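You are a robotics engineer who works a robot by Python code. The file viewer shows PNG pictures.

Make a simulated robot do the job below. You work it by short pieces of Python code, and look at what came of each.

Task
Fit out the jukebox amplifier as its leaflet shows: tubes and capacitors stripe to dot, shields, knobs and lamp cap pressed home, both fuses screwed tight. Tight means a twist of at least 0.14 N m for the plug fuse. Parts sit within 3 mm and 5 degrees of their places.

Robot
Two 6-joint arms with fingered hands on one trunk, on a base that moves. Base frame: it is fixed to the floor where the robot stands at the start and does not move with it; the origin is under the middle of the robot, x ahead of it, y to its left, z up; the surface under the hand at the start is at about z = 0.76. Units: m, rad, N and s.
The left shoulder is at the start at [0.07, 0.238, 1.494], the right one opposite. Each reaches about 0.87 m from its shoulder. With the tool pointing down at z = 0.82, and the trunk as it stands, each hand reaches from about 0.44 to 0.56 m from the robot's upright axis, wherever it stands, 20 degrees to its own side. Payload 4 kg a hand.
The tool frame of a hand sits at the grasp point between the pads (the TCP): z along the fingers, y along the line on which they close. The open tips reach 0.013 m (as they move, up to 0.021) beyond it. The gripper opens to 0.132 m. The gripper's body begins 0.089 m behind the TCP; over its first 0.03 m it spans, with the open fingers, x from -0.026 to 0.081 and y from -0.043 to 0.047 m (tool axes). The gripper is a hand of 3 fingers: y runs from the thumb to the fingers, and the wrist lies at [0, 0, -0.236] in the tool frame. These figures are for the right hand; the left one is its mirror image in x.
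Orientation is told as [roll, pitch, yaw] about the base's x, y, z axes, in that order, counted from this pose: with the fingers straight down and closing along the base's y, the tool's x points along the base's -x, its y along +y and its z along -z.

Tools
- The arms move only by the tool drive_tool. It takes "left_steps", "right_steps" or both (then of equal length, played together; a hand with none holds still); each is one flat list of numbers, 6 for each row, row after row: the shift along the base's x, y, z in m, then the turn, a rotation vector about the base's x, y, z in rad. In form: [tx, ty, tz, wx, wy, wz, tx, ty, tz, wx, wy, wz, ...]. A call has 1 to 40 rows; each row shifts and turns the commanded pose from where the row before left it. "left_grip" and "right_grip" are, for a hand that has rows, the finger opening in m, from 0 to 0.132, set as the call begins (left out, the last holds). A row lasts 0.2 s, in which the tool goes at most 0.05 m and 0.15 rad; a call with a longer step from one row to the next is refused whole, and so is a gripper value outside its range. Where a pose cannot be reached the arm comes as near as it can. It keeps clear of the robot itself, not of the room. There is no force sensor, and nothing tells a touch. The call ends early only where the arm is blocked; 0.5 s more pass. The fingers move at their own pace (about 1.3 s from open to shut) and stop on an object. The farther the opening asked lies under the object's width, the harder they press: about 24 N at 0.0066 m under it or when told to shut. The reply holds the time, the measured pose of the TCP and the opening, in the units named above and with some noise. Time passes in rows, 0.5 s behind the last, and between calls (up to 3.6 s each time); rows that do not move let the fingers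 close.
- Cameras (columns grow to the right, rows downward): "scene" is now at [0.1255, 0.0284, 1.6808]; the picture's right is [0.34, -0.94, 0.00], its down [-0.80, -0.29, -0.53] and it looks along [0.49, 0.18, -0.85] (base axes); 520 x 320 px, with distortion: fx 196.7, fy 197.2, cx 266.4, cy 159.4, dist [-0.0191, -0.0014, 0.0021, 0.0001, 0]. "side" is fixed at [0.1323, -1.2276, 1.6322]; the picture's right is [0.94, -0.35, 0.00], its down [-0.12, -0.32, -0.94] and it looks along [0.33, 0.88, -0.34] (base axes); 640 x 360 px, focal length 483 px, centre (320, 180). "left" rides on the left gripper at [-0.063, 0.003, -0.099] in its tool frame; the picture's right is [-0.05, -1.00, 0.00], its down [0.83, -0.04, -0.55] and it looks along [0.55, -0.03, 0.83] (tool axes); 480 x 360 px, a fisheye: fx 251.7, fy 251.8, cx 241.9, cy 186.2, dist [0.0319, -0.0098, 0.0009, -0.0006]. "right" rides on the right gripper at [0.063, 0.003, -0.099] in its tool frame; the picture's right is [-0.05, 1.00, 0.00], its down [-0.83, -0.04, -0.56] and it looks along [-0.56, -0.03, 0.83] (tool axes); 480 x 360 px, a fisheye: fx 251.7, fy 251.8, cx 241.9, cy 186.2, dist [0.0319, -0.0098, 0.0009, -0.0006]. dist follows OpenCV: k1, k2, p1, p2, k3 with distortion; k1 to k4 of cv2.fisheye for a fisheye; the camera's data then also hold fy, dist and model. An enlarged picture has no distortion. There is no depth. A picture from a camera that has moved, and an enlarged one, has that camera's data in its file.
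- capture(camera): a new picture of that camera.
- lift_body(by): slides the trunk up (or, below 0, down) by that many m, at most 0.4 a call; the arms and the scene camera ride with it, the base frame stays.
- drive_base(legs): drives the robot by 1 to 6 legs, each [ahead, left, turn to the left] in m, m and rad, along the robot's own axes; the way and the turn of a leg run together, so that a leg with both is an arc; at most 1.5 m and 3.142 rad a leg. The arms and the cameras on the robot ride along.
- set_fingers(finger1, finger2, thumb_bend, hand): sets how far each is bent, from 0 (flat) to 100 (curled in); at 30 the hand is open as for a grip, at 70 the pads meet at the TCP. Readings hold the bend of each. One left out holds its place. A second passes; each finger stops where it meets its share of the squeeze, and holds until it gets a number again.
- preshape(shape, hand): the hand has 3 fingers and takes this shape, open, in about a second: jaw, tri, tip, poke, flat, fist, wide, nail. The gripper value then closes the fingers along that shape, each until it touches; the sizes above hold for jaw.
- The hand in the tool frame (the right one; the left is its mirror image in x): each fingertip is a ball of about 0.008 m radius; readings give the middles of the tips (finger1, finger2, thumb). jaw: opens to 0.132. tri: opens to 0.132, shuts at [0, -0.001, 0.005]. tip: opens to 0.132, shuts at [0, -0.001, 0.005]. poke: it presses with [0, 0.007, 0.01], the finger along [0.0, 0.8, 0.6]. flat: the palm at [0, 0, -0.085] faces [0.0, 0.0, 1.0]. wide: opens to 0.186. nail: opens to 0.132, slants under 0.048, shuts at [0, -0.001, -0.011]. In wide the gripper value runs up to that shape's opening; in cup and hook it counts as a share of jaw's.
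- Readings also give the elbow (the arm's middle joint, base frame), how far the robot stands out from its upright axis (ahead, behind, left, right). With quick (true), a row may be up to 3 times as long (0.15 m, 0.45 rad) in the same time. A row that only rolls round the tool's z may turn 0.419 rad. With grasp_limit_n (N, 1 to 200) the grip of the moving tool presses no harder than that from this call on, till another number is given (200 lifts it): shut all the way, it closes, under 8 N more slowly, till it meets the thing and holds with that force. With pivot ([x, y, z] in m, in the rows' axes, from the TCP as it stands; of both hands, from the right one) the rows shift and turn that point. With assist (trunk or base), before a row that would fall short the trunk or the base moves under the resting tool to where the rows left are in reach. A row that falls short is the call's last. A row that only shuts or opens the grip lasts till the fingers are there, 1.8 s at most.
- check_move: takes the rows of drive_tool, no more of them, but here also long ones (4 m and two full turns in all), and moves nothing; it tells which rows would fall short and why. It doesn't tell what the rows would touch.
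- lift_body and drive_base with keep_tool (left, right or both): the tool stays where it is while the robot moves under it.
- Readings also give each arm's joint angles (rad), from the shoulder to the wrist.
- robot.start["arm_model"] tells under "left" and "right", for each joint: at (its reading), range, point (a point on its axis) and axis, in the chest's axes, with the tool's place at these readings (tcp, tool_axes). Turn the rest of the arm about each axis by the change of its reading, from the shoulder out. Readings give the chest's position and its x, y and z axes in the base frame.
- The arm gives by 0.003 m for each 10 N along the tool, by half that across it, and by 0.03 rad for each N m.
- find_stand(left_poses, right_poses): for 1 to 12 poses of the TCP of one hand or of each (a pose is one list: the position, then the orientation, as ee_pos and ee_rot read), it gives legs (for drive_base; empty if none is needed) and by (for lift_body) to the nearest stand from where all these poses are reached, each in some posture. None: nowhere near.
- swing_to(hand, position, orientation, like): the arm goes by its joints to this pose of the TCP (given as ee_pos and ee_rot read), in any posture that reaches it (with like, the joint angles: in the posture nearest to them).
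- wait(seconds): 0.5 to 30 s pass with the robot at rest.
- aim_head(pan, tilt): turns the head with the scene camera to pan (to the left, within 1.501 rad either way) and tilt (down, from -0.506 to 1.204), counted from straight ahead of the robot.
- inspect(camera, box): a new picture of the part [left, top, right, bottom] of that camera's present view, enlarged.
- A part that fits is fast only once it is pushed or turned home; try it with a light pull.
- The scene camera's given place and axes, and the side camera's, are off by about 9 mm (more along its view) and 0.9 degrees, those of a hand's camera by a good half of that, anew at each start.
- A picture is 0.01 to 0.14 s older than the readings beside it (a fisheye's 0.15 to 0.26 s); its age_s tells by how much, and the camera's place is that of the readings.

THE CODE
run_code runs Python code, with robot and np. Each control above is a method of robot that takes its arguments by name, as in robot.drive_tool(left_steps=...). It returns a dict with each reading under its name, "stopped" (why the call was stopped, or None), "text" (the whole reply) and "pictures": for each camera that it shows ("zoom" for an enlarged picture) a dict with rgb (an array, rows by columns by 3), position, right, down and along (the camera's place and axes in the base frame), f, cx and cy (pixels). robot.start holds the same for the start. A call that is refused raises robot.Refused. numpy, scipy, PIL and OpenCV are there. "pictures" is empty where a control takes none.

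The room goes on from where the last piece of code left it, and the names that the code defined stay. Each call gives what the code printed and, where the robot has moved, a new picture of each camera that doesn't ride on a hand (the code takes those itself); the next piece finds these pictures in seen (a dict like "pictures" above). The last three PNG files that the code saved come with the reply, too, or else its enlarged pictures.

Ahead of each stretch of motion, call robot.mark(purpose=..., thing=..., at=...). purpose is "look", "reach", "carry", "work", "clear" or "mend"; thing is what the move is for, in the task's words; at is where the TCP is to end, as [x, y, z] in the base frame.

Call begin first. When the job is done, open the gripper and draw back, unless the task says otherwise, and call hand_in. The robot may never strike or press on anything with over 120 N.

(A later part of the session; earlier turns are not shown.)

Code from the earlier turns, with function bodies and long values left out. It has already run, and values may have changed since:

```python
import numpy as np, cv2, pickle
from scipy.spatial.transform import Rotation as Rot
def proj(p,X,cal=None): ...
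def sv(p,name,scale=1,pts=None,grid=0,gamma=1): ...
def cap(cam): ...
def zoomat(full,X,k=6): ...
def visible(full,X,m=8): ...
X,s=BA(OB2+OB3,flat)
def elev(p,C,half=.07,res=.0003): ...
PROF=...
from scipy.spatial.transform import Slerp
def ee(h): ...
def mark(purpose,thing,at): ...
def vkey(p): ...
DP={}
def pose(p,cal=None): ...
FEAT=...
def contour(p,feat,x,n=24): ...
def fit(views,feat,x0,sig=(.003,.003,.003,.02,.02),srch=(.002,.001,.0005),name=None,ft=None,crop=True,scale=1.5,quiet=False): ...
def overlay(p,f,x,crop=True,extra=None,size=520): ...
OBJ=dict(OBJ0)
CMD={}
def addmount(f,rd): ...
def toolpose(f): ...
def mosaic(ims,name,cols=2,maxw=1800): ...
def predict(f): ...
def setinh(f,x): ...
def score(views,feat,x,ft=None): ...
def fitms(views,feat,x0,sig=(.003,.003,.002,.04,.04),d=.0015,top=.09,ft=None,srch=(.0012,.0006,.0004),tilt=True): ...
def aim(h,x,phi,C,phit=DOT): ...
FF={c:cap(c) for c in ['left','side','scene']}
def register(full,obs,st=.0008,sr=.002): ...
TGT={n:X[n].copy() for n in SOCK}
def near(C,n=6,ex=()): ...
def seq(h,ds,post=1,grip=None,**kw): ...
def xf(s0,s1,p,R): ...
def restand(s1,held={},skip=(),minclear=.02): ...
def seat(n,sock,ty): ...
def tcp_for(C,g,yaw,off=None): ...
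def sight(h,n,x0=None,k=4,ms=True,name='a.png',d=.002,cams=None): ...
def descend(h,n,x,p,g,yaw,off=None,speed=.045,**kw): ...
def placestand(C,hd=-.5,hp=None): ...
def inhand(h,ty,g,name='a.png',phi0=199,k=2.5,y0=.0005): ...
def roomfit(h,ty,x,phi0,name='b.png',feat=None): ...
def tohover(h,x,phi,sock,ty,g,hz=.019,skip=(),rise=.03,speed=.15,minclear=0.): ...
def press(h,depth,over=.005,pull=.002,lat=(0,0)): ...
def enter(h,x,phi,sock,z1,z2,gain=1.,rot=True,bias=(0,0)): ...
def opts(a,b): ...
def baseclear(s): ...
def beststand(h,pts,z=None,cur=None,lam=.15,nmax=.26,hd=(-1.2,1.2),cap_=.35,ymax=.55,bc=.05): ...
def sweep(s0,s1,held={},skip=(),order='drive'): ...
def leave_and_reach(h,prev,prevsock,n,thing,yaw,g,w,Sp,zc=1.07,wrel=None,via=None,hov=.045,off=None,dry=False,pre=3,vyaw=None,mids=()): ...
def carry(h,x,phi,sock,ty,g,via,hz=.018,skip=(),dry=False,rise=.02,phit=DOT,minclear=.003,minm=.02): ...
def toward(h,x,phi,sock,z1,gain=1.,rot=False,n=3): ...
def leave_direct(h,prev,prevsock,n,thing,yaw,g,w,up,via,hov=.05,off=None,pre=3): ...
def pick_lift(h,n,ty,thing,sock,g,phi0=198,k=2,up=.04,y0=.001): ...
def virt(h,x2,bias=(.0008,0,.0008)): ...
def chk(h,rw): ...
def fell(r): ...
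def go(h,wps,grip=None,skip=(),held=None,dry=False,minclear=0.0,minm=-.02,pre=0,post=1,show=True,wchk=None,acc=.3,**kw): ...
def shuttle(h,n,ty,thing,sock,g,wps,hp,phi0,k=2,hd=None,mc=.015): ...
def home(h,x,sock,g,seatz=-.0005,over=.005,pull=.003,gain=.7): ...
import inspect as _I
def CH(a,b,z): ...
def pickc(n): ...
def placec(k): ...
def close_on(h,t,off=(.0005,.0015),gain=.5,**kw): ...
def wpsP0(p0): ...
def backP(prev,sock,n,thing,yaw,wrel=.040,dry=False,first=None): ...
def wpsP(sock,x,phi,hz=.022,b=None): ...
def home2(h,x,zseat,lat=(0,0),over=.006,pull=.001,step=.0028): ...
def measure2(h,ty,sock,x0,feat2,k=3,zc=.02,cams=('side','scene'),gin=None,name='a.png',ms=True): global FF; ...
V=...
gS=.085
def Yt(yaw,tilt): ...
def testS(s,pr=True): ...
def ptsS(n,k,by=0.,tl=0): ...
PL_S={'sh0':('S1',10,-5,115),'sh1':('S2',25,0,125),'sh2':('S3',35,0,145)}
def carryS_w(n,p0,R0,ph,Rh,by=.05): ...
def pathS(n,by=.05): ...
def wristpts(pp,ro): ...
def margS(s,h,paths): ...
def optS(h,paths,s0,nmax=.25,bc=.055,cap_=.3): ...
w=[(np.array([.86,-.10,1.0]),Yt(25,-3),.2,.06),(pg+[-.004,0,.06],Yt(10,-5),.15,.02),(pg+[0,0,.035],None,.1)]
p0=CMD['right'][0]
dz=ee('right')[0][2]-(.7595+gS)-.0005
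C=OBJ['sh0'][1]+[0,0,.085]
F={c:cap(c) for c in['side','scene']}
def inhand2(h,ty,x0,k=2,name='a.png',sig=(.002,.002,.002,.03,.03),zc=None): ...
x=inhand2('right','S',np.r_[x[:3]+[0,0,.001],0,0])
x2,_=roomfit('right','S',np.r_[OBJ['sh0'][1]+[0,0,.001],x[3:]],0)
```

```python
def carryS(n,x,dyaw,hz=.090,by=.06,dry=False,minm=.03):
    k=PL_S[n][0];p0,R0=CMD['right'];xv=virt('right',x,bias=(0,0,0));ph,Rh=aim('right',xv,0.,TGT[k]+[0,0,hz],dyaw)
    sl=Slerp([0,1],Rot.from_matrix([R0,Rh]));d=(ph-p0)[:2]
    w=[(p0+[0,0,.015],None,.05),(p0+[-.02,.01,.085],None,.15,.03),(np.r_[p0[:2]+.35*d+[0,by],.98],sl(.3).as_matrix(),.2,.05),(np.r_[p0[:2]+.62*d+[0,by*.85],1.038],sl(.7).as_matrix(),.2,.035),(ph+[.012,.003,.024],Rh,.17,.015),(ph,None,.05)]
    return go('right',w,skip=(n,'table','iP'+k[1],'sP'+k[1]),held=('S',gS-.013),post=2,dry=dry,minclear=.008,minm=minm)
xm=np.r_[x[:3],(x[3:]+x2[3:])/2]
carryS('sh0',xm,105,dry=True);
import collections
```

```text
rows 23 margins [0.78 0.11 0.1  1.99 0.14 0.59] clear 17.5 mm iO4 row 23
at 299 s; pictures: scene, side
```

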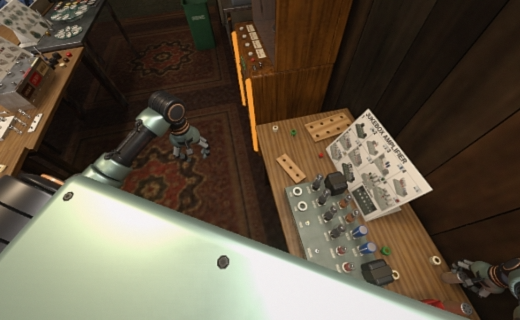

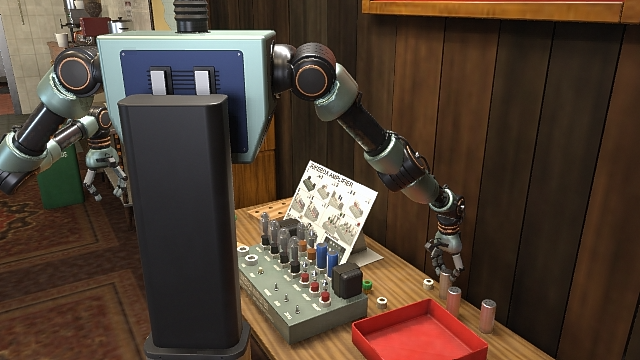

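```python
carryS('sh0',xm,105)
def regparts(full,parts,st=.001,sr=.002,k=None,pr=True):
    DP[vkey(full)]=np.zeros(6);obs=[];txt=[]
    for name,feat,C,zr in parts:
        Pm=np.array(C)+[0,0,zr]
        if not visible(full,Pm,8): continue
        t,_=pose(full);kk=6 if full['cam'] in('scene','side') else float(np.clip(360*np.linalg.norm(Pm-t)/251.7/.08,2,6))
        z=zoomat(full,Pm,kk);best=[]
        for o in [(0,0),(.0012,0),(-.0012,0),(0,.0012),(0,-.0012)]:
            xx,_=fit([z],feat,np.r_[np.array(C)+[o[0],o[1],0],0,0],sig=(.003,.003,2e-5,1e-5,1e-5),srch=(.001,.0005),quiet=True);best.append((score([z],feat,xx),xx))
        sc,xx=max(best,key=lambda t:t[0]);n=len(contour(z,feat,xx)[0])
        txt.append('%s(%.1f,%.1f|%.2f)'%(name,*((xx[:2]-C[:2])*1000),sc/n))
        if sc/n>.4 and np.linalg.norm(xx[:2]-C[:2])<.004: X['_'+name]=Pm;obs.append((z,'_'+name,proj(z,xx[:3]+[0,0,zr])[0],.8))
    if pr: print(full['cam'],' '.join(txt))
    register(full,obs,st,sr)
def LM(names):
    out=[]
    for n in names:
        if n[0]=='P': out.append((n,FEAT['P'][:3]+[('c',.0004,.0168,'front')],TGT[n]-[0,0,.0005],.008))
        elif n[0]=='C': out.append((n,FEAT['C'],TGT[n]+[0,0,.0006],.06))
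        elif n[0]=='O': out.append((n,FEAT['O'][:2],TGT[n]-[0,0,.0005],.01))
        elif n[0]=='K': out.append((n,FEAT['sh'],TGT[n],.012))
        elif n[0]=='L': out.append((n,FEAT['lp'],TGT[n],.014))
        elif n[0]=='S': out.append((n,FEAT['S'],SEATED[n],.07))
        elif n[0]=='F': out.append((n,[('c',0,.0196,'all')],TGT[n],0))
    return out
def measure3(h,ty,sock,lms,x0=None,cams=None,k=2,zc=.04,name='a.png',feat=None,sig=(.002,.002,.002,.02,.02),reg=True,ft=None,zs=0.,d=.001):
    global FF,V
    cams=cams or (h,'side','scene');FF={c:cap(c) for c in set(cams)|{h}};feat=feat or FEAT[ty]
    for c in cams:
        if c!='side' and reg: regparts(FF[c],LM(lms),*((.001,.002) if c==h else (.0005,.0005)))
    xp=predict(FF[h]) if x0 is None else np.r_[x0,np.zeros(5-len(x0))]
    V=[zoomat(FF[c],xp[:3]+[0,0,zc],k if c==h else 6) for c in cams]
    x,ims=fitms(V,feat,xp,sig=sig,srch=(.0012,.0006,.0004),ft=ft,d=d);setinh(FF[h],x)
    print('OFF mm',((x[:3]-TGT[sock])*1000).round(2),'tilt',np.degrees(x[3:]).round(2),'hand z',CMD[h][0][2].round(4),ee(h)[0][2])
    if 'side' in FF: ims.append(sv(elev(zoomat(FF['side'],x[:3]),x[:3]+[0,0,zs],.0325,.000125),None,1,gamma=.8))
    mosaic(ims,name,4);return x
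SEATED={}
x=measure3('right','S','S1',['P1','P2','P3','C1','C2','O4','K1','K2'])
mosaic([sv(FF['right'],None,2)],'b.png',1)
```

```text
rows 23 margins [0.78 0.11 0.1  1.99 0.14 0.59] clear 17.5 mm iO4 row 23
t 304.9 right [ 0.5298 -0.0379  1.0008] [  1.89  -5.33 115.45] w 0.0307 q [-0.37 -0.07  0.    2.2   0.03 -1.79 -2.42] stand [ 0.2242 -0.243   1.18    1.494 ]
   tips [[0.0124, 0.0225, 0.005], [-0.0116, 0.0231, 0.0051], [-0.0002, -0.0242, 0.004]] [61.0, 61.0, 60.0]
   err mm [ 1.1  2.  -1.4] rot deg [-0.19  0.09  0.62]
right P1(1.2,0.4|0.72) P2(-0.3,1.0|0.50) C1(0.6,-1.0|0.66) C2(1.0,0.1|0.71) O4(0.0,0.0|0.00) K1(-1.1,1.9|0.88) K2(-2.3,0.9|0.74)
 reg right 6 [-1.59 -0.34 -0.39 -0.36 -8.46  7.21] rms 2.72
scene P1(0.7,0.5|0.84) P2(0.6,0.6|0.82) P3(-0.6,1.6|0.20) C1(1.3,0.9|0.43) C2(-1.8,-0.1|0.17) O4(1.1,0.5|0.84) K1(1.6,1.0|0.90) K2(0.0,0.0|0.00)
 reg scene 5 [-0.48 -0.33 -0.14 -0.28  0.4  -0.01] rms 0.52
fit [ 0.5271 -0.0383  0.9169] tilt deg [0.68 0.49] sd [0.08 0.08 0.14] [0.08 0.08] [('right', 71, 0.96), ('side', 21, 0.48), ('scene', 46, 0.67)]
in hand [ 5.05 -0.48 82.41] [-4.29  1.56]
OFF mm [ 0.54  1.76 86.91] tilt [0.68 0.49] hand z 1.0022 1.0008
at 305 s; pictures: scene, side, a.png, b.png
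```

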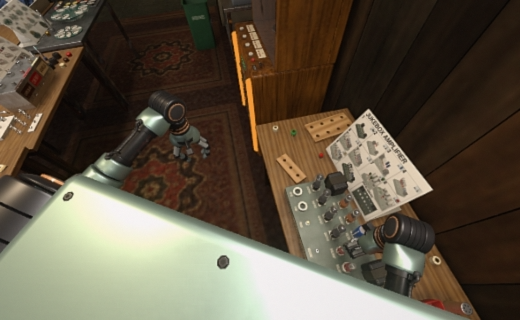

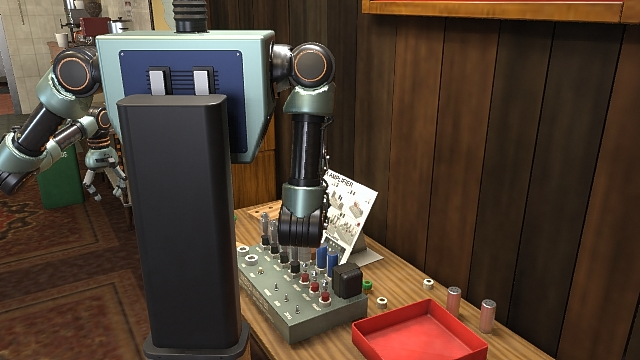

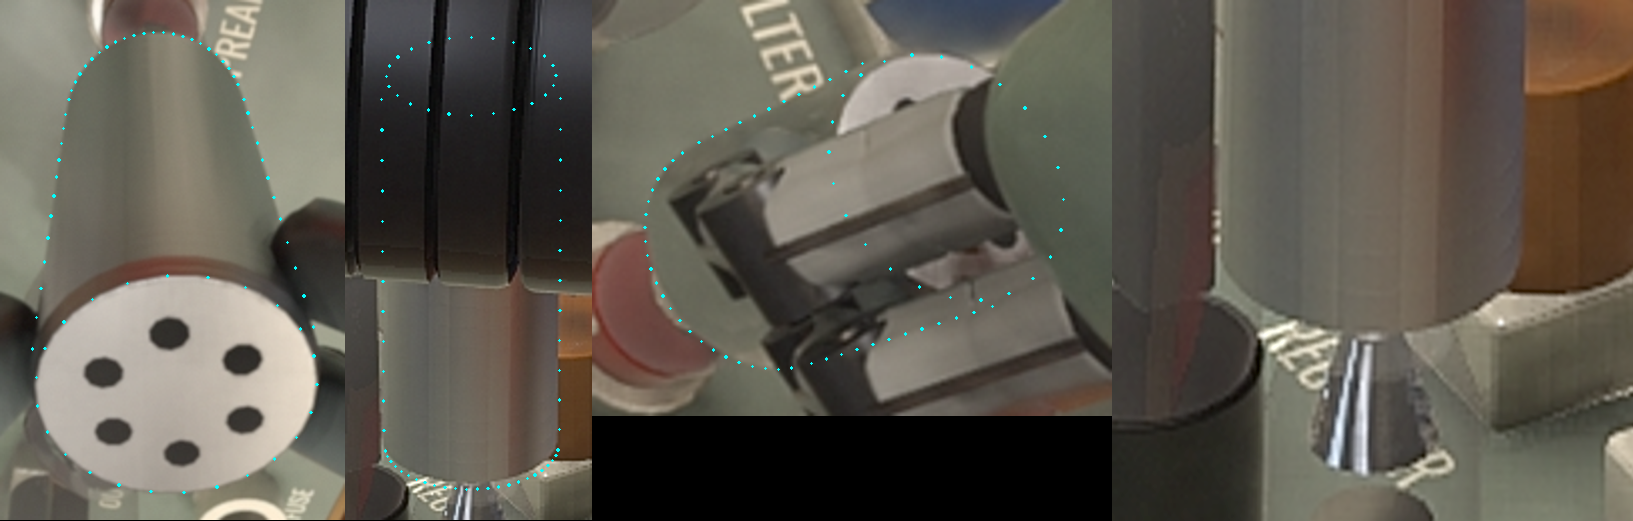

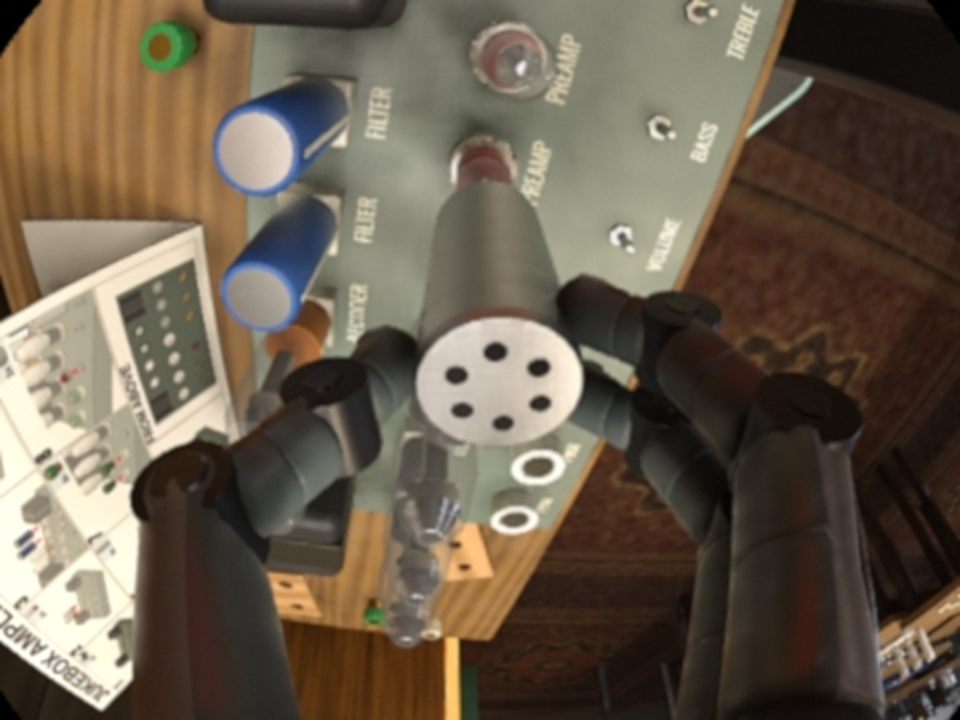

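```python
fr=FF['right']
parts=LM(['P1','P2','C1','C2','K1','K2','K3','F1','F2'])+[('fuseR',[('c',0,.0088,'all')],X['fuseR'],0),('C1t',FEAT['C'][2:],TGT['C1']+[0,0,.0006],.0768),('C2t',FEAT['C'][2:],TGT['C2']+[0,0,.0006],.0768)]
def obsparts(full,parts,pr=True):
    obs=[];txt=[];ims=[]
    for name,feat,C,zr in parts:
        Pm=np.array(C)+[0,0,zr]
        if not visible(full,Pm,8): continue
        t,_=pose(full);kk=6 if full['cam'] in('scene','side') else float(np.clip(360*np.linalg.norm(Pm-t)/251.7/.08,2,6))
        z=zoomat(full,Pm,kk);best=[]
        for o in [(0,0),(.0012,0),(-.0012,0),(0,.0012),(0,-.0012)]:
            xx,_=fit([z],feat,np.r_[np.array(C)+[o[0],o[1],0],0,0],sig=(.003,.003,2e-5,1e-5,1e-5),srch=(.001,.0005),quiet=True);best.append((score([z],feat,xx),xx))
        sc,xx=max(best,key=lambda t:t[0]);n=len(contour(z,feat,xx)[0]);ims.append(overlay(z,feat,xx,size=300))
        txt.append('%s(%.1f,%.1f|%.2f)'%(name,*((xx[:2]-C[:2])*1000),sc/n))
        if sc/n>.4 and np.linalg.norm(xx[:2]-C[:2])<.005: X['_'+name]=Pm;obs.append((z,'_'+name,proj(z,xx[:3]+[0,0,zr])[0],.8))
    if pr: print(full['cam'],' '.join(txt))
    return obs,ims
for it in range(2):
    obs,ims=obsparts(fr,parts);register(fr,obs,.004,.015)
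obs,ims=obsparts(fr,parts);mosaic(ims,'a.png',6)
p,R=toolpose(fr);print('tool by camera',p,'reading',ee('right')[0],np.degrees(Rot.from_matrix(R@ee('right')[1].T).as_rotvec()))
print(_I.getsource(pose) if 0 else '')
```

```text
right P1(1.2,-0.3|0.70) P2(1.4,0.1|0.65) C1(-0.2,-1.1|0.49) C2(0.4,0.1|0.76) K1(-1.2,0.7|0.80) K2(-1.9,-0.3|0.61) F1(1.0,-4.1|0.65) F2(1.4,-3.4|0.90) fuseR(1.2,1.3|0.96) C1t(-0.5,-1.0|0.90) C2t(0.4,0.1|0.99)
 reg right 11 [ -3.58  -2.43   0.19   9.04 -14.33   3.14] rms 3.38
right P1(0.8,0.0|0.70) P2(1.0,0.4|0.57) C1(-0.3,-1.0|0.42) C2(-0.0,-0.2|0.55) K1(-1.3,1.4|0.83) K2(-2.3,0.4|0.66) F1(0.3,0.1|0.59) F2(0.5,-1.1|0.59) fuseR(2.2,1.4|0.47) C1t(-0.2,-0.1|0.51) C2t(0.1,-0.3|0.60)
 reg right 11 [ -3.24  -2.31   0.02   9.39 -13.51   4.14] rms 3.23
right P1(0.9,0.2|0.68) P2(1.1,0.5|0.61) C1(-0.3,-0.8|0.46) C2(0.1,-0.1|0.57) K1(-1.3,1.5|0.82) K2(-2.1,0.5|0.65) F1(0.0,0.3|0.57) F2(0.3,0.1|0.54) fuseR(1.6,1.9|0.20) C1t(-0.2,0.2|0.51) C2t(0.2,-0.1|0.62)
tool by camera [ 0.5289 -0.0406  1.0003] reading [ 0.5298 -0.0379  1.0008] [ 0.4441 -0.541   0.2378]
at 305 s; pictures: a.png
```

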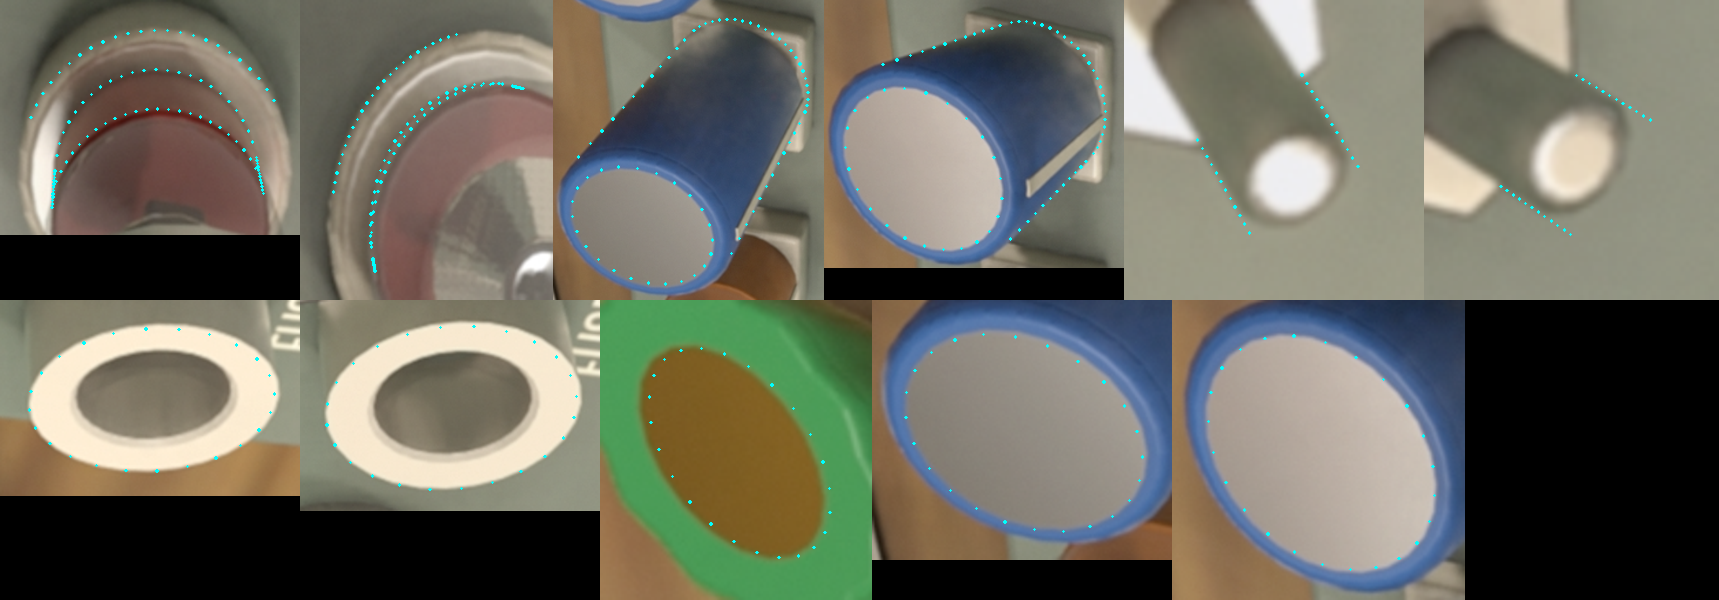

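```python
def LM(names):
    out=[]
    for n in names:
        if n[0]=='P': out.append((n,FEAT['P'][:3]+[('c',.0004,.0163,'front')],TGT[n]-[0,0,.0005],.008))
        elif n[0]=='C': out.append((n,FEAT['C'][2:],TGT[n]+[0,0,.0006],.0768))
        elif n[0]=='O': out.append((n,FEAT['O'][:2],TGT[n]-[0,0,.0005],.003))
        elif n[0]=='K': out.append((n,FEAT['sh']+[('c',.0202,.0028,'all')],TGT[n],.02))
        elif n[0]=='L': out.append((n,FEAT['lp'],TGT[n],.0165))
        elif n[0]=='S': out.append((n,FEAT['S'][2:],SEATED[n],.0893))
        elif n[0]=='F': out.append((n,[('c',0,.0196,'all')],TGT[n],0))
    return out
parts=LM(['P1','P2','C1','C2','F1','F2'])
DP[vkey(fr)]=np.zeros(6)
for it in range(2):
    obs,ims=obsparts(fr,parts);register(fr,obs,.002,.006)
obs,ims=obsparts(fr,parts+LM(['K1','K2','K3'])+[('fuseR',[('c',0,.0088,'all')],X['fuseR'],0)]);mosaic(ims,'b.png',6)
p,R=toolpose(fr);print('tool by camera',p,'reading',ee('right')[0],np.degrees(Rot.from_matrix(R@ee('right')[1].T).as_rotvec()))
def fit3(x0,feats=None):
    x_,ims=fitms(V,FEAT['S'],x0,sig=(.002,.002,.002,.02,.02),d=.001,ft=feats);print('OFF',((x_[:3]-TGT['S1'])*1000).round(2),np.degrees(x_[3:]).round(2));mosaic(ims,'a.png',3);return x_
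fe=FEAT['S'];low=[fe[0],('s',.004,.035,.019,.019)]
x=fit3(x,[fe,low,low])
```

```text
right P1(1.2,0.5|0.58) P2(0.1,0.4|0.50) C1(0.7,-0.9|0.93) C2(1.0,0.1|0.97) F1(1.1,-0.4|0.54) F2(1.8,-0.3|0.51)
 reg right 6 [-1.74 -0.6   1.66 -0.37 -3.96  0.55] rms 1.40
right P1(0.1,0.8|0.53) P2(0.9,0.1|0.57) C1(0.1,-0.3|0.60) C2(0.6,0.0|0.65) F1(0.5,0.1|0.56) F2(-0.5,-0.1|0.47)
 reg right 6 [-2.15 -0.32  1.91 -1.92 -3.51 -0.73] rms 1.75
right P1(0.1,-0.7|0.53) P2(0.2,0.0|0.64) C1(-0.2,-0.3|0.61) C2(0.2,-0.0|0.64) F1(-0.1,-0.3|0.58) F2(0.0,0.5|0.50) K1(-0.3,0.1|0.60) K2(-0.3,-0.1|0.55) fuseR(0.5,-0.2|0.97)
tool by camera [ 0.5294 -0.0394  1.0018] reading [ 0.5298 -0.0379  1.0008] [-0.2031  0.0323 -0.0423]
fit [ 0.5263 -0.0384  0.9189] tilt deg [0.4  0.64] sd [0.08 0.09 0.14] [0.08 0.08] [('right', 72, 0.96), ('side', 47, 0.43), ('scene', 41, 0.39)]
OFF [-0.28  1.72 88.88] [0.4  0.64]
at 305 s; pictures: b.png, a.png
```

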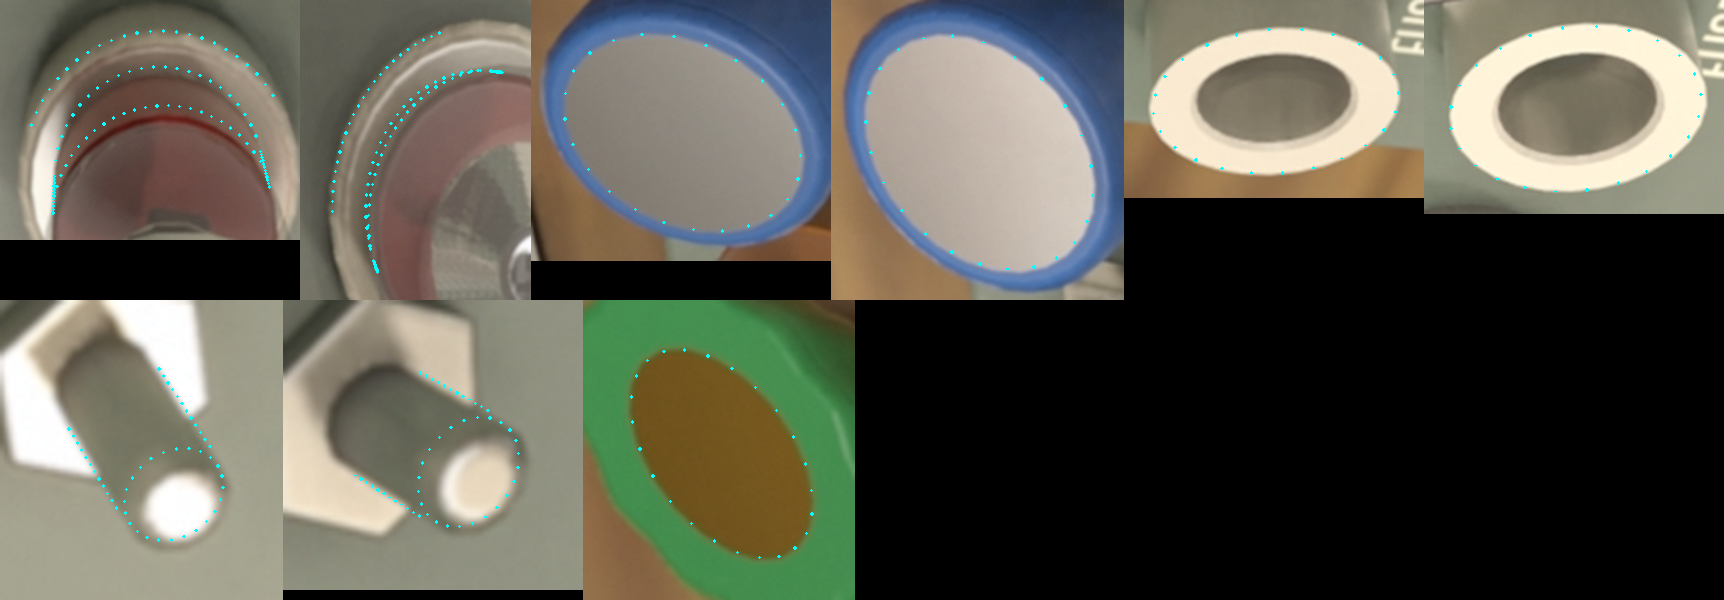

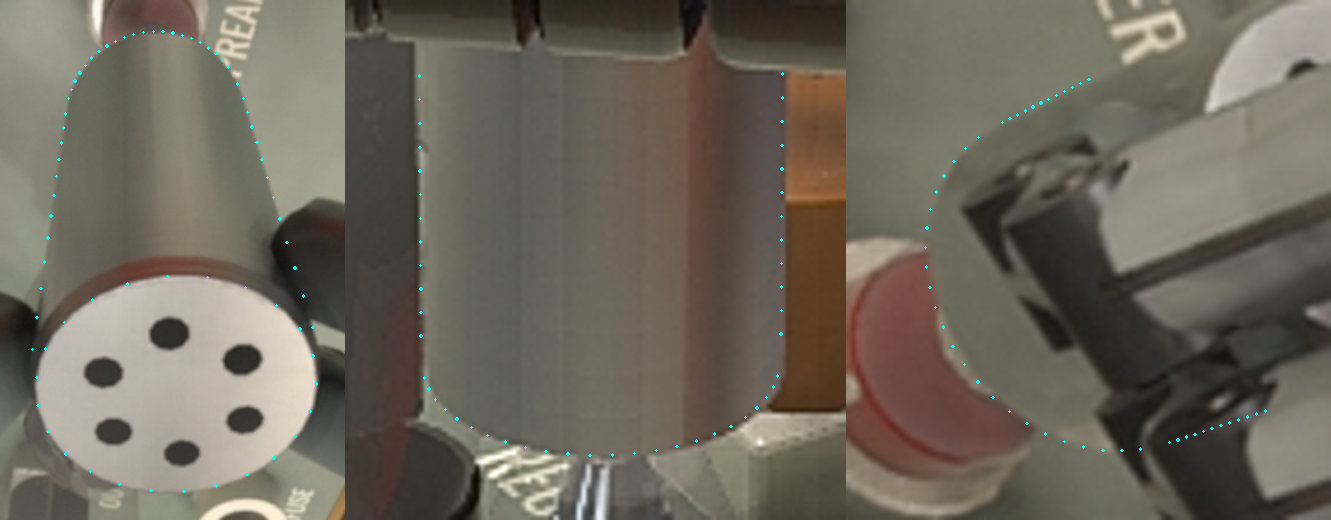

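```python
def slide(h,x,sock,z2,gain=.8,speed=.045,rg=1.,first=.004,skip=()):
    C=TGT[sock].copy();C[:2]=x[:2]+gain*(C[:2]-x[:2]);C[2]=x[2]-first
    p,R=aim(h,np.r_[x[:3],rg*x[3:]],None,C);d=C[2]-(TGT[sock][2]+z2)
    p0,R0=CMD[h];return seq(h,[(np.r_[p-p0,Rot.from_matrix(R@R0.T).as_rotvec()],1),((0,0,-d),max(1,int(round(d/(speed*.2)))))],post=1)
x[:2]=(x[:2]+TGT['S1'][:2]+[.0005,.0017])/2
slide('right',x,'S1',.0215)
FF={c:cap(c) for c in('right','side','scene')}
C=TGT['P1']+[0,0,.005]
mosaic([sv(elev(zoomat(FF['side'],C),C,.04,.00013),None,1,gamma=.8),sv(zoomat(FF['right'],C,4),None,1.3),sv(zoomat(FF['scene'],C,6),None,1.3)],'b.png',3)
```

```text
t 307.0 right [ 0.5282 -0.0402  0.9365] [  1.32  -4.7  115.57] w 0.0307 q [-0.39 -0.07  0.    2.01  0.02 -1.58 -2.43] stand [ 0.2242 -0.243   1.18    1.494 ]
   tips [[0.0124, 0.0225, 0.005], [-0.0116, 0.0231, 0.0051], [-0.0002, -0.0242, 0.004]] [61.0, 61.0, 60.0]
   moved mm [ -1.6  -2.3 -64.3] err [0.5 0.5 1.6] rot [-0.13 -0.05  0.69]
at 307 s; pictures: scene, side, b.png
```

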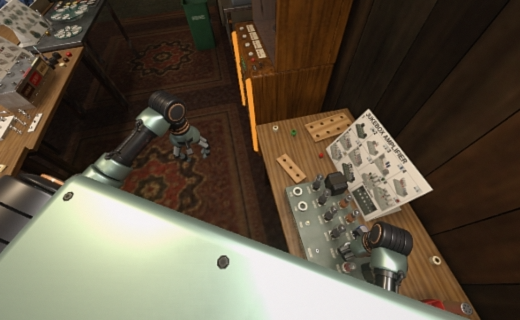

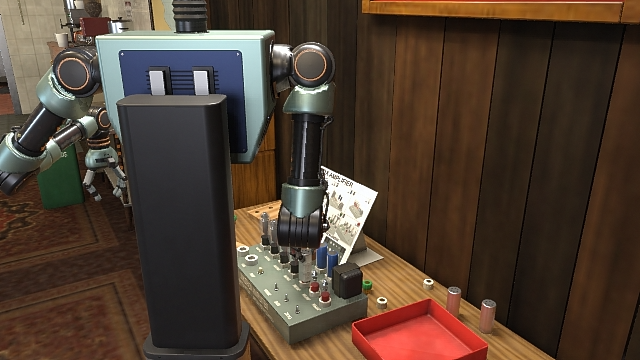

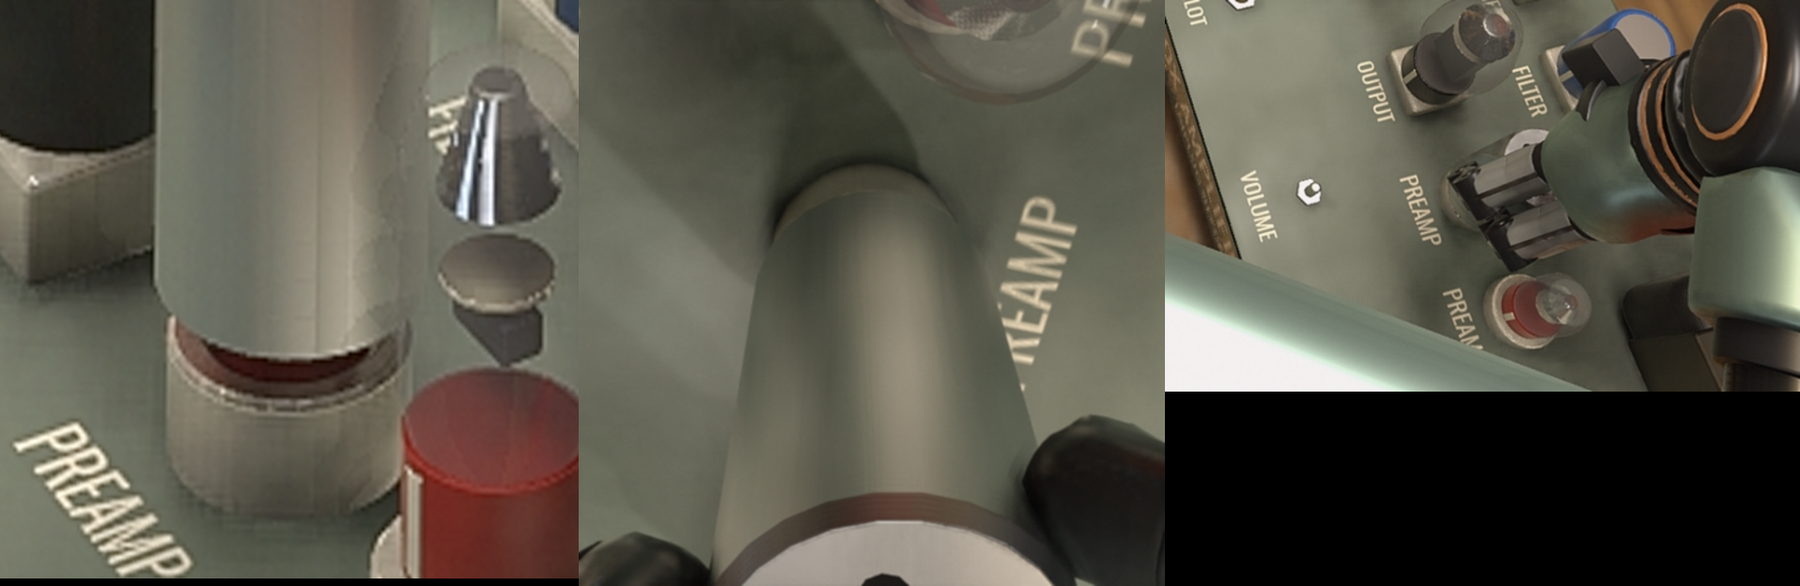

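```python
SOCKF=[('c',-.016,.017,'low'),('s',-.014,-.003,.017,.017)]
def measS(sock,x0,lms,name='a.png',usescene=False):
    global FF,V
    FF={c:cap(c) for c in('right','side','scene')};fr=FF['right'];DP[vkey(fr)]=np.zeros(6)
    parts=LM(lms)+[('own',SOCKF[:1],TGT['P'+sock[1]],-.016)]
    for it in range(2):
        obs,im0=obsparts(fr,parts,pr=it);register(fr,obs,.0015,.003)
    x0=np.r_[x0,np.zeros(5-len(x0))];cams=['right','side']+(['scene'] if usescene else [])
    V=[zoomat(FF[c],x0[:3]+[0,0,.04],2 if c=='right' else 6) for c in cams];fe=FEAT['S'];low=[fe[0],('s',.004,.05,.019,.019)]
    x,ims=fitms(V,fe,x0,sig=(.002,.002,.002,.02,.02),d=.001,ft=[fe,low,low][:len(V)]);setinh(fr,x)
    print('OFF mm',((x[:3]-TGT[sock])*1000).round(2),'tilt',np.degrees(x[3:]).round(2),'hand z',CMD['right'][0][2].round(4),ee('right')[0][2])
    C=TGT[sock]+[0,0,.02];mosaic(ims+im0[-1:]+[sv(elev(zoomat(FF['side'],C),C,.0325,.000125),None,1,gamma=.8)],name,5);return x
x=measS('S1',TGT['S1']+[0,0,.024],['P2','C1','C2','K1','K2','F2'])
```

```text
reg right 6 [-0.64 -0.38  0.51  1.12 -5.59  0.97] rms 1.45
right P2(0.8,-0.0|0.59) C1(-0.2,-0.5|0.78) C2(0.2,-0.3|0.92) K1(1.1,-0.5|0.21) K2(-1.2,0.3|0.57) F2(0.2,-0.2|0.56) own(-0.0,0.3|0.76)
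 reg right 6 [-0.51 -0.2   0.46  0.81 -4.52  1.23] rms 1.66
fit [ 0.5267 -0.0406  0.8535] tilt deg [0.16 0.16] sd [0.09 0.16 0.13] [0.11 0.09] [('right', 59, 0.85), ('side', 43, 1.0)]
in hand [ 5.15 -0.11 82.83] [-4.53  1.08]
OFF mm [ 0.21 -0.48 23.48] tilt [0.16 0.16] hand z 0.9349 0.9365
at 307 s; pictures: a.png
```

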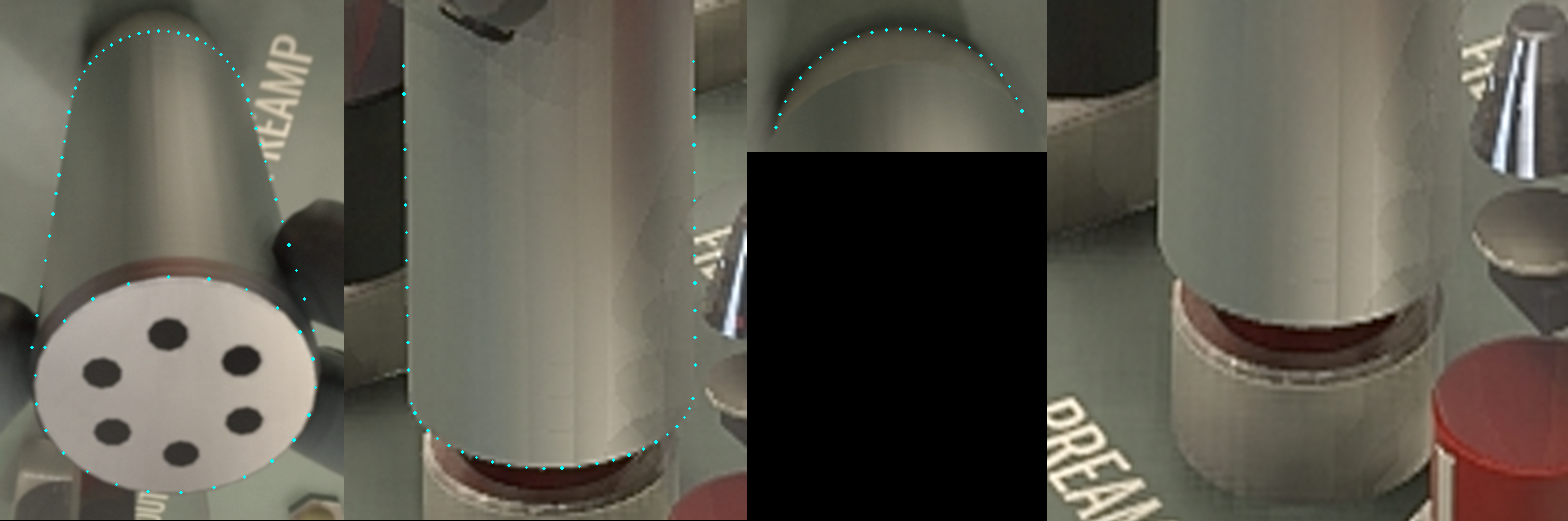

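```python
seq('right',[((-.0001,.0003,-.004),1),((0,0,-.007),3)])
x=measS('S1',TGT['S1']+[0,0,.0125],['P2','C1','C2','F2'])
```

```text
t 308.1 right [ 0.5285 -0.0401  0.9237] [  1.32  -4.7  115.57] w 0.0307 q [-0.39 -0.07  0.    1.97  0.02 -1.55 -2.43] stand [ 0.2242 -0.243   1.18    1.494 ]
   tips [[0.0124, 0.0225, 0.005], [-0.0116, 0.0231, 0.0051], [-0.0002, -0.0242, 0.004]] [61.0, 61.0, 60.0]
   moved mm [  0.3   0.1 -12.8] err [ 0.9  0.3 -0.2] rot [-0.13 -0.05  0.69]
 reg right 3 [-0.45 -0.09  1.33  1.85  0.6   0.06] rms 1.07
right P2(0.6,-0.1|0.65) C1(-0.5,-2.0|0.57) C2(-0.3,-1.2|0.84) F2(0.1,-0.6|0.50) own(-0.2,-0.1|0.69)
 reg right 5 [-0.99  0.41  2.52 -0.37 -2.23 -0.66] rms 1.02
fit [ 0.5263 -0.0404  0.8424] tilt deg [-1.01 -0.45] sd [0.1  0.14 0.16] [0.1  0.11] [('right', 57, 0.81), ('side', 43, 0.67)]
in hand [ 6.45 -0.48 84.06] [-5.75  1.27]
OFF mm [-0.21 -0.33 12.37] tilt [-1.01 -0.45] hand z 0.9239 0.9237
at 308 s; pictures: scene, side, a.png
```

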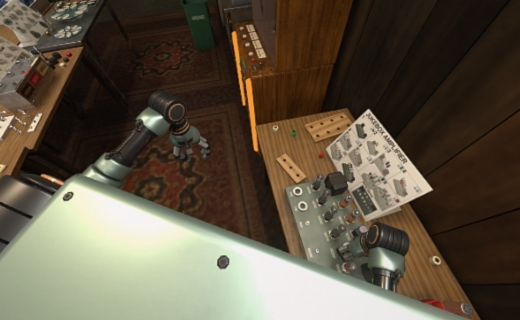

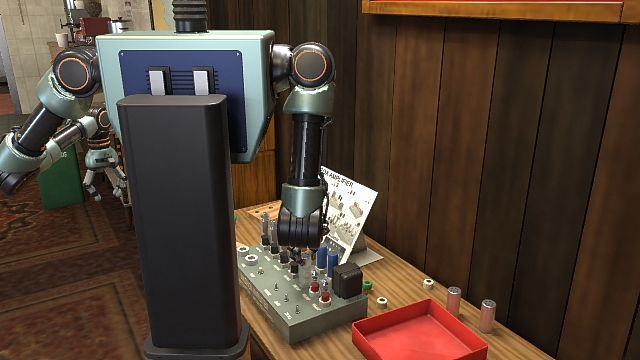

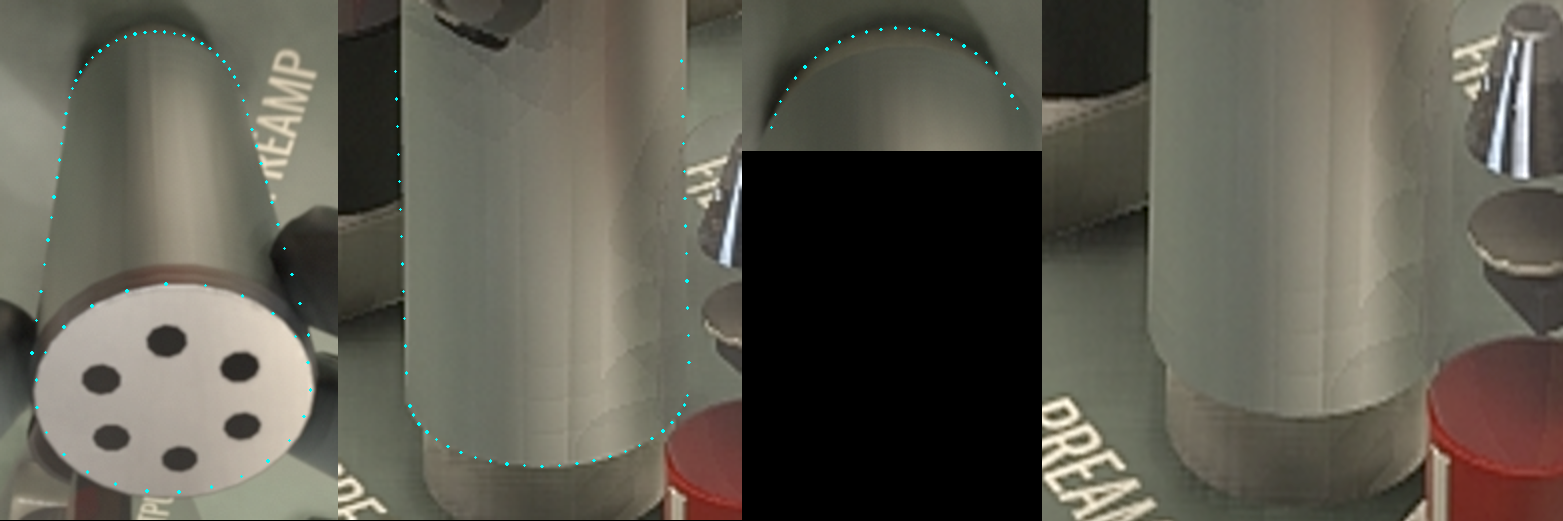

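```python
mark('work','first shield',TGT['S1']+[0,0,.082])
seq('right',[((0,0,-.0178),6),((0,0,0),2)])
x=measS('S1',TGT['S1']+[0,0,.001],['P2','C1','C2','F2'])
```

```text
t 310.0 right [ 0.5282 -0.0399  0.9104] [  1.03  -4.93 115.57] w 0.0318 q [-0.38 -0.06  0.    1.92  0.02 -1.5  -2.43] stand [ 0.2242 -0.243   1.18    1.4942]
   tips [[0.0119, 0.0217, 0.0048], [-0.0116, 0.0231, 0.0051], [-0.0002, -0.0242, 0.004]] [62.0, 61.0, 60.0]
   moved mm [ -0.3   0.2 -13.3] err [0.6 0.5 4.3] rot [ 0.2  -0.21  0.66]
 reg right 4 [-0.13 -0.82  1.49  0.33 -0.24  0.17] rms 2.07
right P2(0.4,0.1|0.67) C1(-0.5,-1.0|0.51) C2(-0.0,-0.2|0.96) F2(-0.4,-0.1|0.56) own(0.3,-1.3|0.66)
 reg right 5 [-0.45 -0.53  1.89 -0.71 -1.58 -1.47] rms 1.76
fit [ 0.5267 -0.0402  0.8303] tilt deg [-0.95 -0.24] sd [0.11 0.17 0.14] [0.11 0.1 ] [('right', 55, 0.8), ('side', 35, 1.0)]
in hand [ 6.74  0.28 81.67] [-5.63  0.86]
OFF mm [ 0.21 -0.07  0.35] tilt [-0.95 -0.24] hand z 0.9061 0.9104
at 310 s; pictures: scene, side, a.png
```

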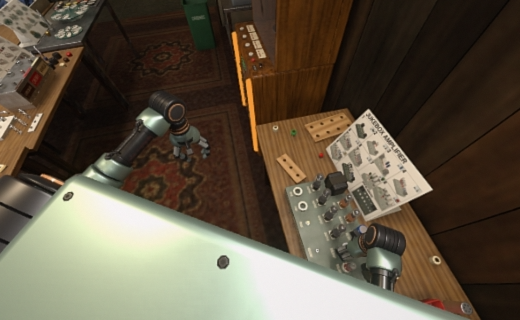

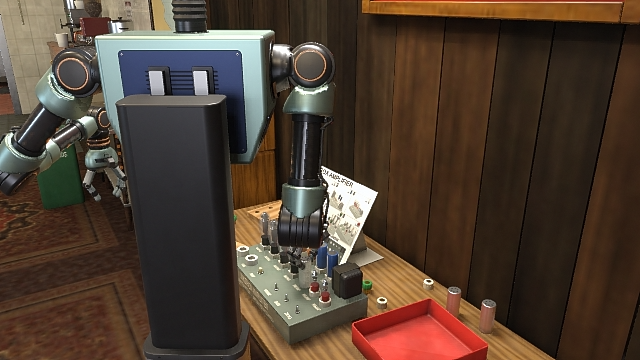

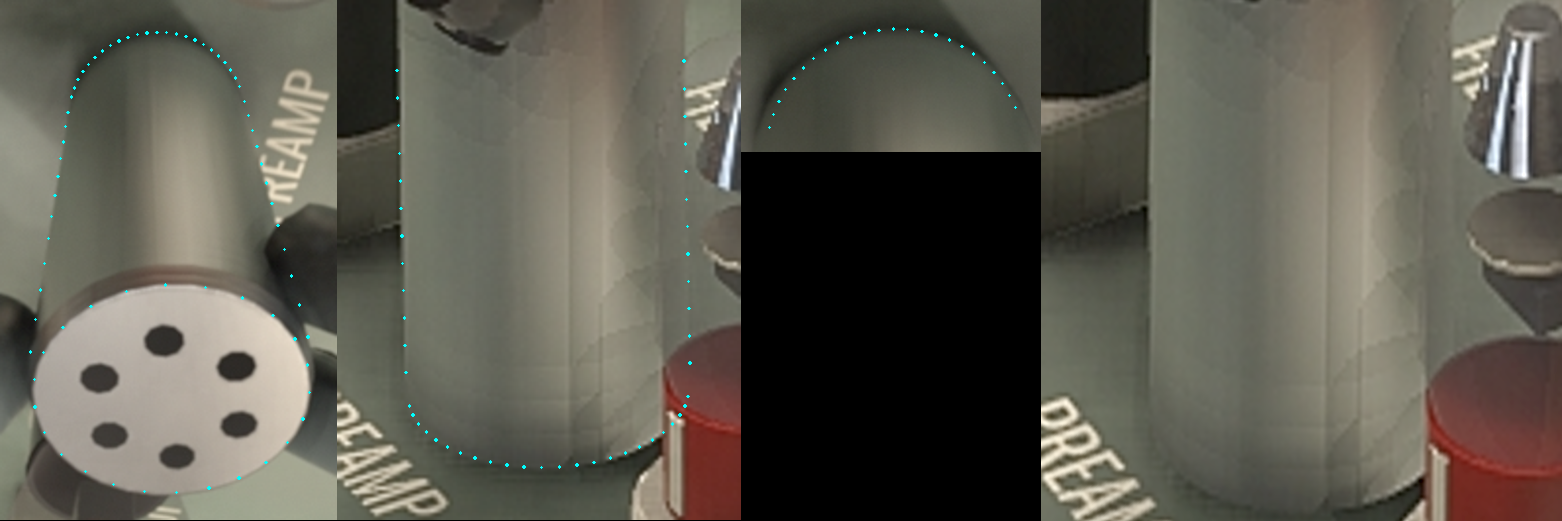

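```python
seq('right',[((0,0,-.002),1),((0,0,0),2),((0,0,.0088),3)])
x=measS('S1',TGT['S1']+[0,0,.0005],['P2','C1','C2','F2'])
```

```text
t 311.5 right [ 0.5287 -0.0388  0.9133] [  1.2   -4.76 115.39] w 0.0312 q [-0.38 -0.07  0.    1.93  0.02 -1.51 -2.43] stand [ 0.2242 -0.243   1.18    1.4928]
   tips [[0.0118, 0.023, 0.0049], [-0.0116, 0.0231, 0.0051], [-0.0002, -0.0242, 0.004]] [61.0, 61.0, 60.0]
   moved mm [0.5 1.1 2.9] err [1.1 1.6 0.4] rot [-0.03 -0.13  0.5 ]
 reg right 5 [-0.95  0.24  1.5  -3.14 -0.43 -0.77] rms 1.42
right P2(-0.0,0.2|0.63) C1(-0.6,-0.8|0.47) C2(-0.2,0.0|0.95) F2(0.3,0.5|0.61) own(-0.0,-1.2|0.67)
 reg right 5 [-0.75  0.08  1.51 -1.72 -1.87  1.93] rms 1.94
fit [ 0.5267 -0.0401  0.8308] tilt deg [-0.5  -0.34] sd [0.11 0.16 0.14] [0.11 0.1 ] [('right', 59, 0.78), ('side', 40, 0.93)]
in hand [ 6.23 -0.26 81.85] [-5.22  1.32]
OFF mm [0.13 0.01 0.76] tilt [-0.5  -0.34] hand z 0.9129 0.9133
at 312 s; pictures: scene, side, a.png
```

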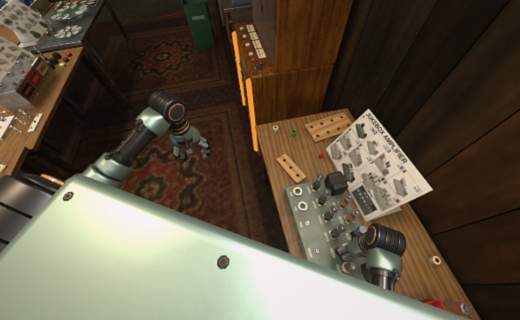

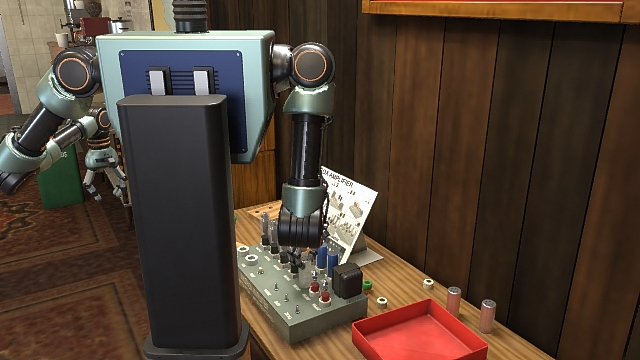

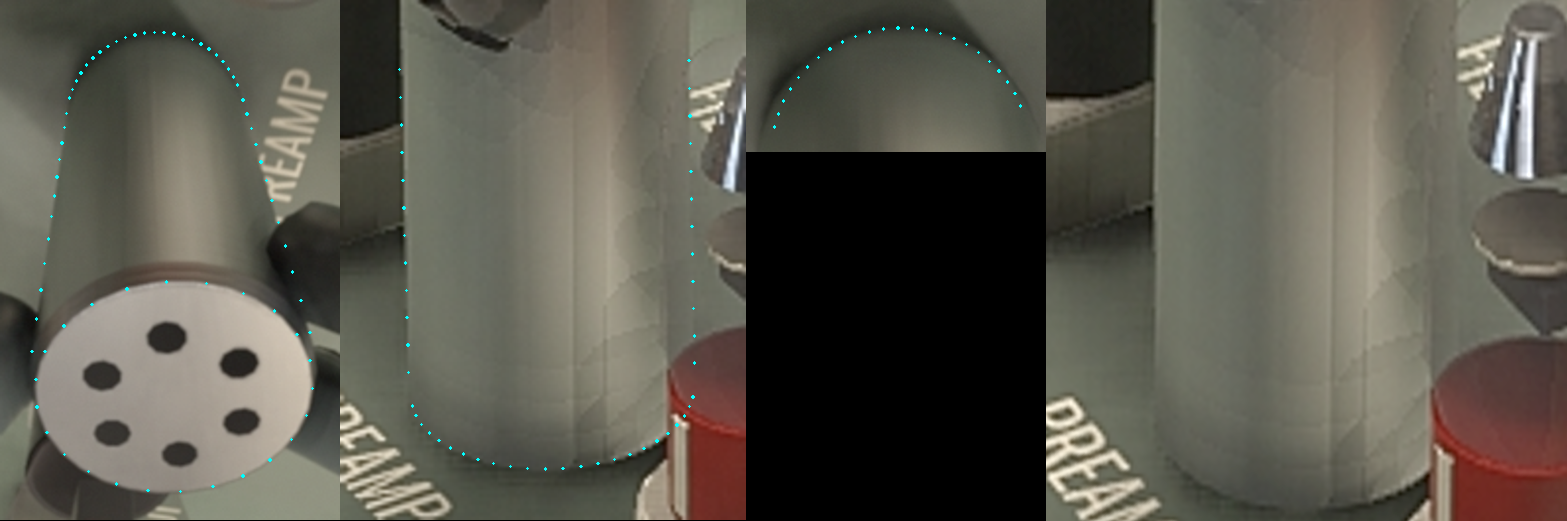

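```python
seq('right',[((0,-.0004,.002),1),((0,0,0),1)])
x=measS('S1',TGT['S1']+[0,0,.001],['P2','C1','C2','F2'])
```

```text
t 312.4 right [ 0.5285 -0.039   0.9137] [  1.2   -4.76 115.51] w 0.0318 q [-0.38 -0.07  0.    1.93  0.02 -1.51 -2.43] stand [ 0.2242 -0.243   1.18    1.4929]
   tips [[0.0118, 0.023, 0.0049], [-0.0116, 0.0231, 0.0051], [-0.0002, -0.0242, 0.004]] [61.0, 61.0, 60.0]
   moved mm [-0.2 -0.2  0.4] err [ 0.9  1.8 -1.2] rot [-0.03 -0.13  0.62]
 reg right 4 [-0.91  0.05  1.57 -2.52 -0.09 -0.26] rms 1.38
right P2(-0.0,0.3|0.63) C1(-1.0,-0.9|0.46) C2(-0.5,-0.1|0.87) F2(-0.2,-0.0|0.60) own(-0.1,-1.2|0.57)
 reg right 5 [-0.75 -0.1   1.82 -1.62 -1.95  0.03] rms 1.95
fit [ 0.5267 -0.0395  0.8309] tilt deg [-0.12 -0.47] sd [0.13 0.14 0.15] [0.1  0.11] [('right', 67, 0.75), ('side', 42, 0.6)]
in hand [ 5.65 -0.8  82.52] [-4.95  1.6 ]
OFF mm [0.2  0.54 0.86] tilt [-0.12 -0.47] hand z 0.9149 0.9137
at 312 s; pictures: scene, side, a.png
```

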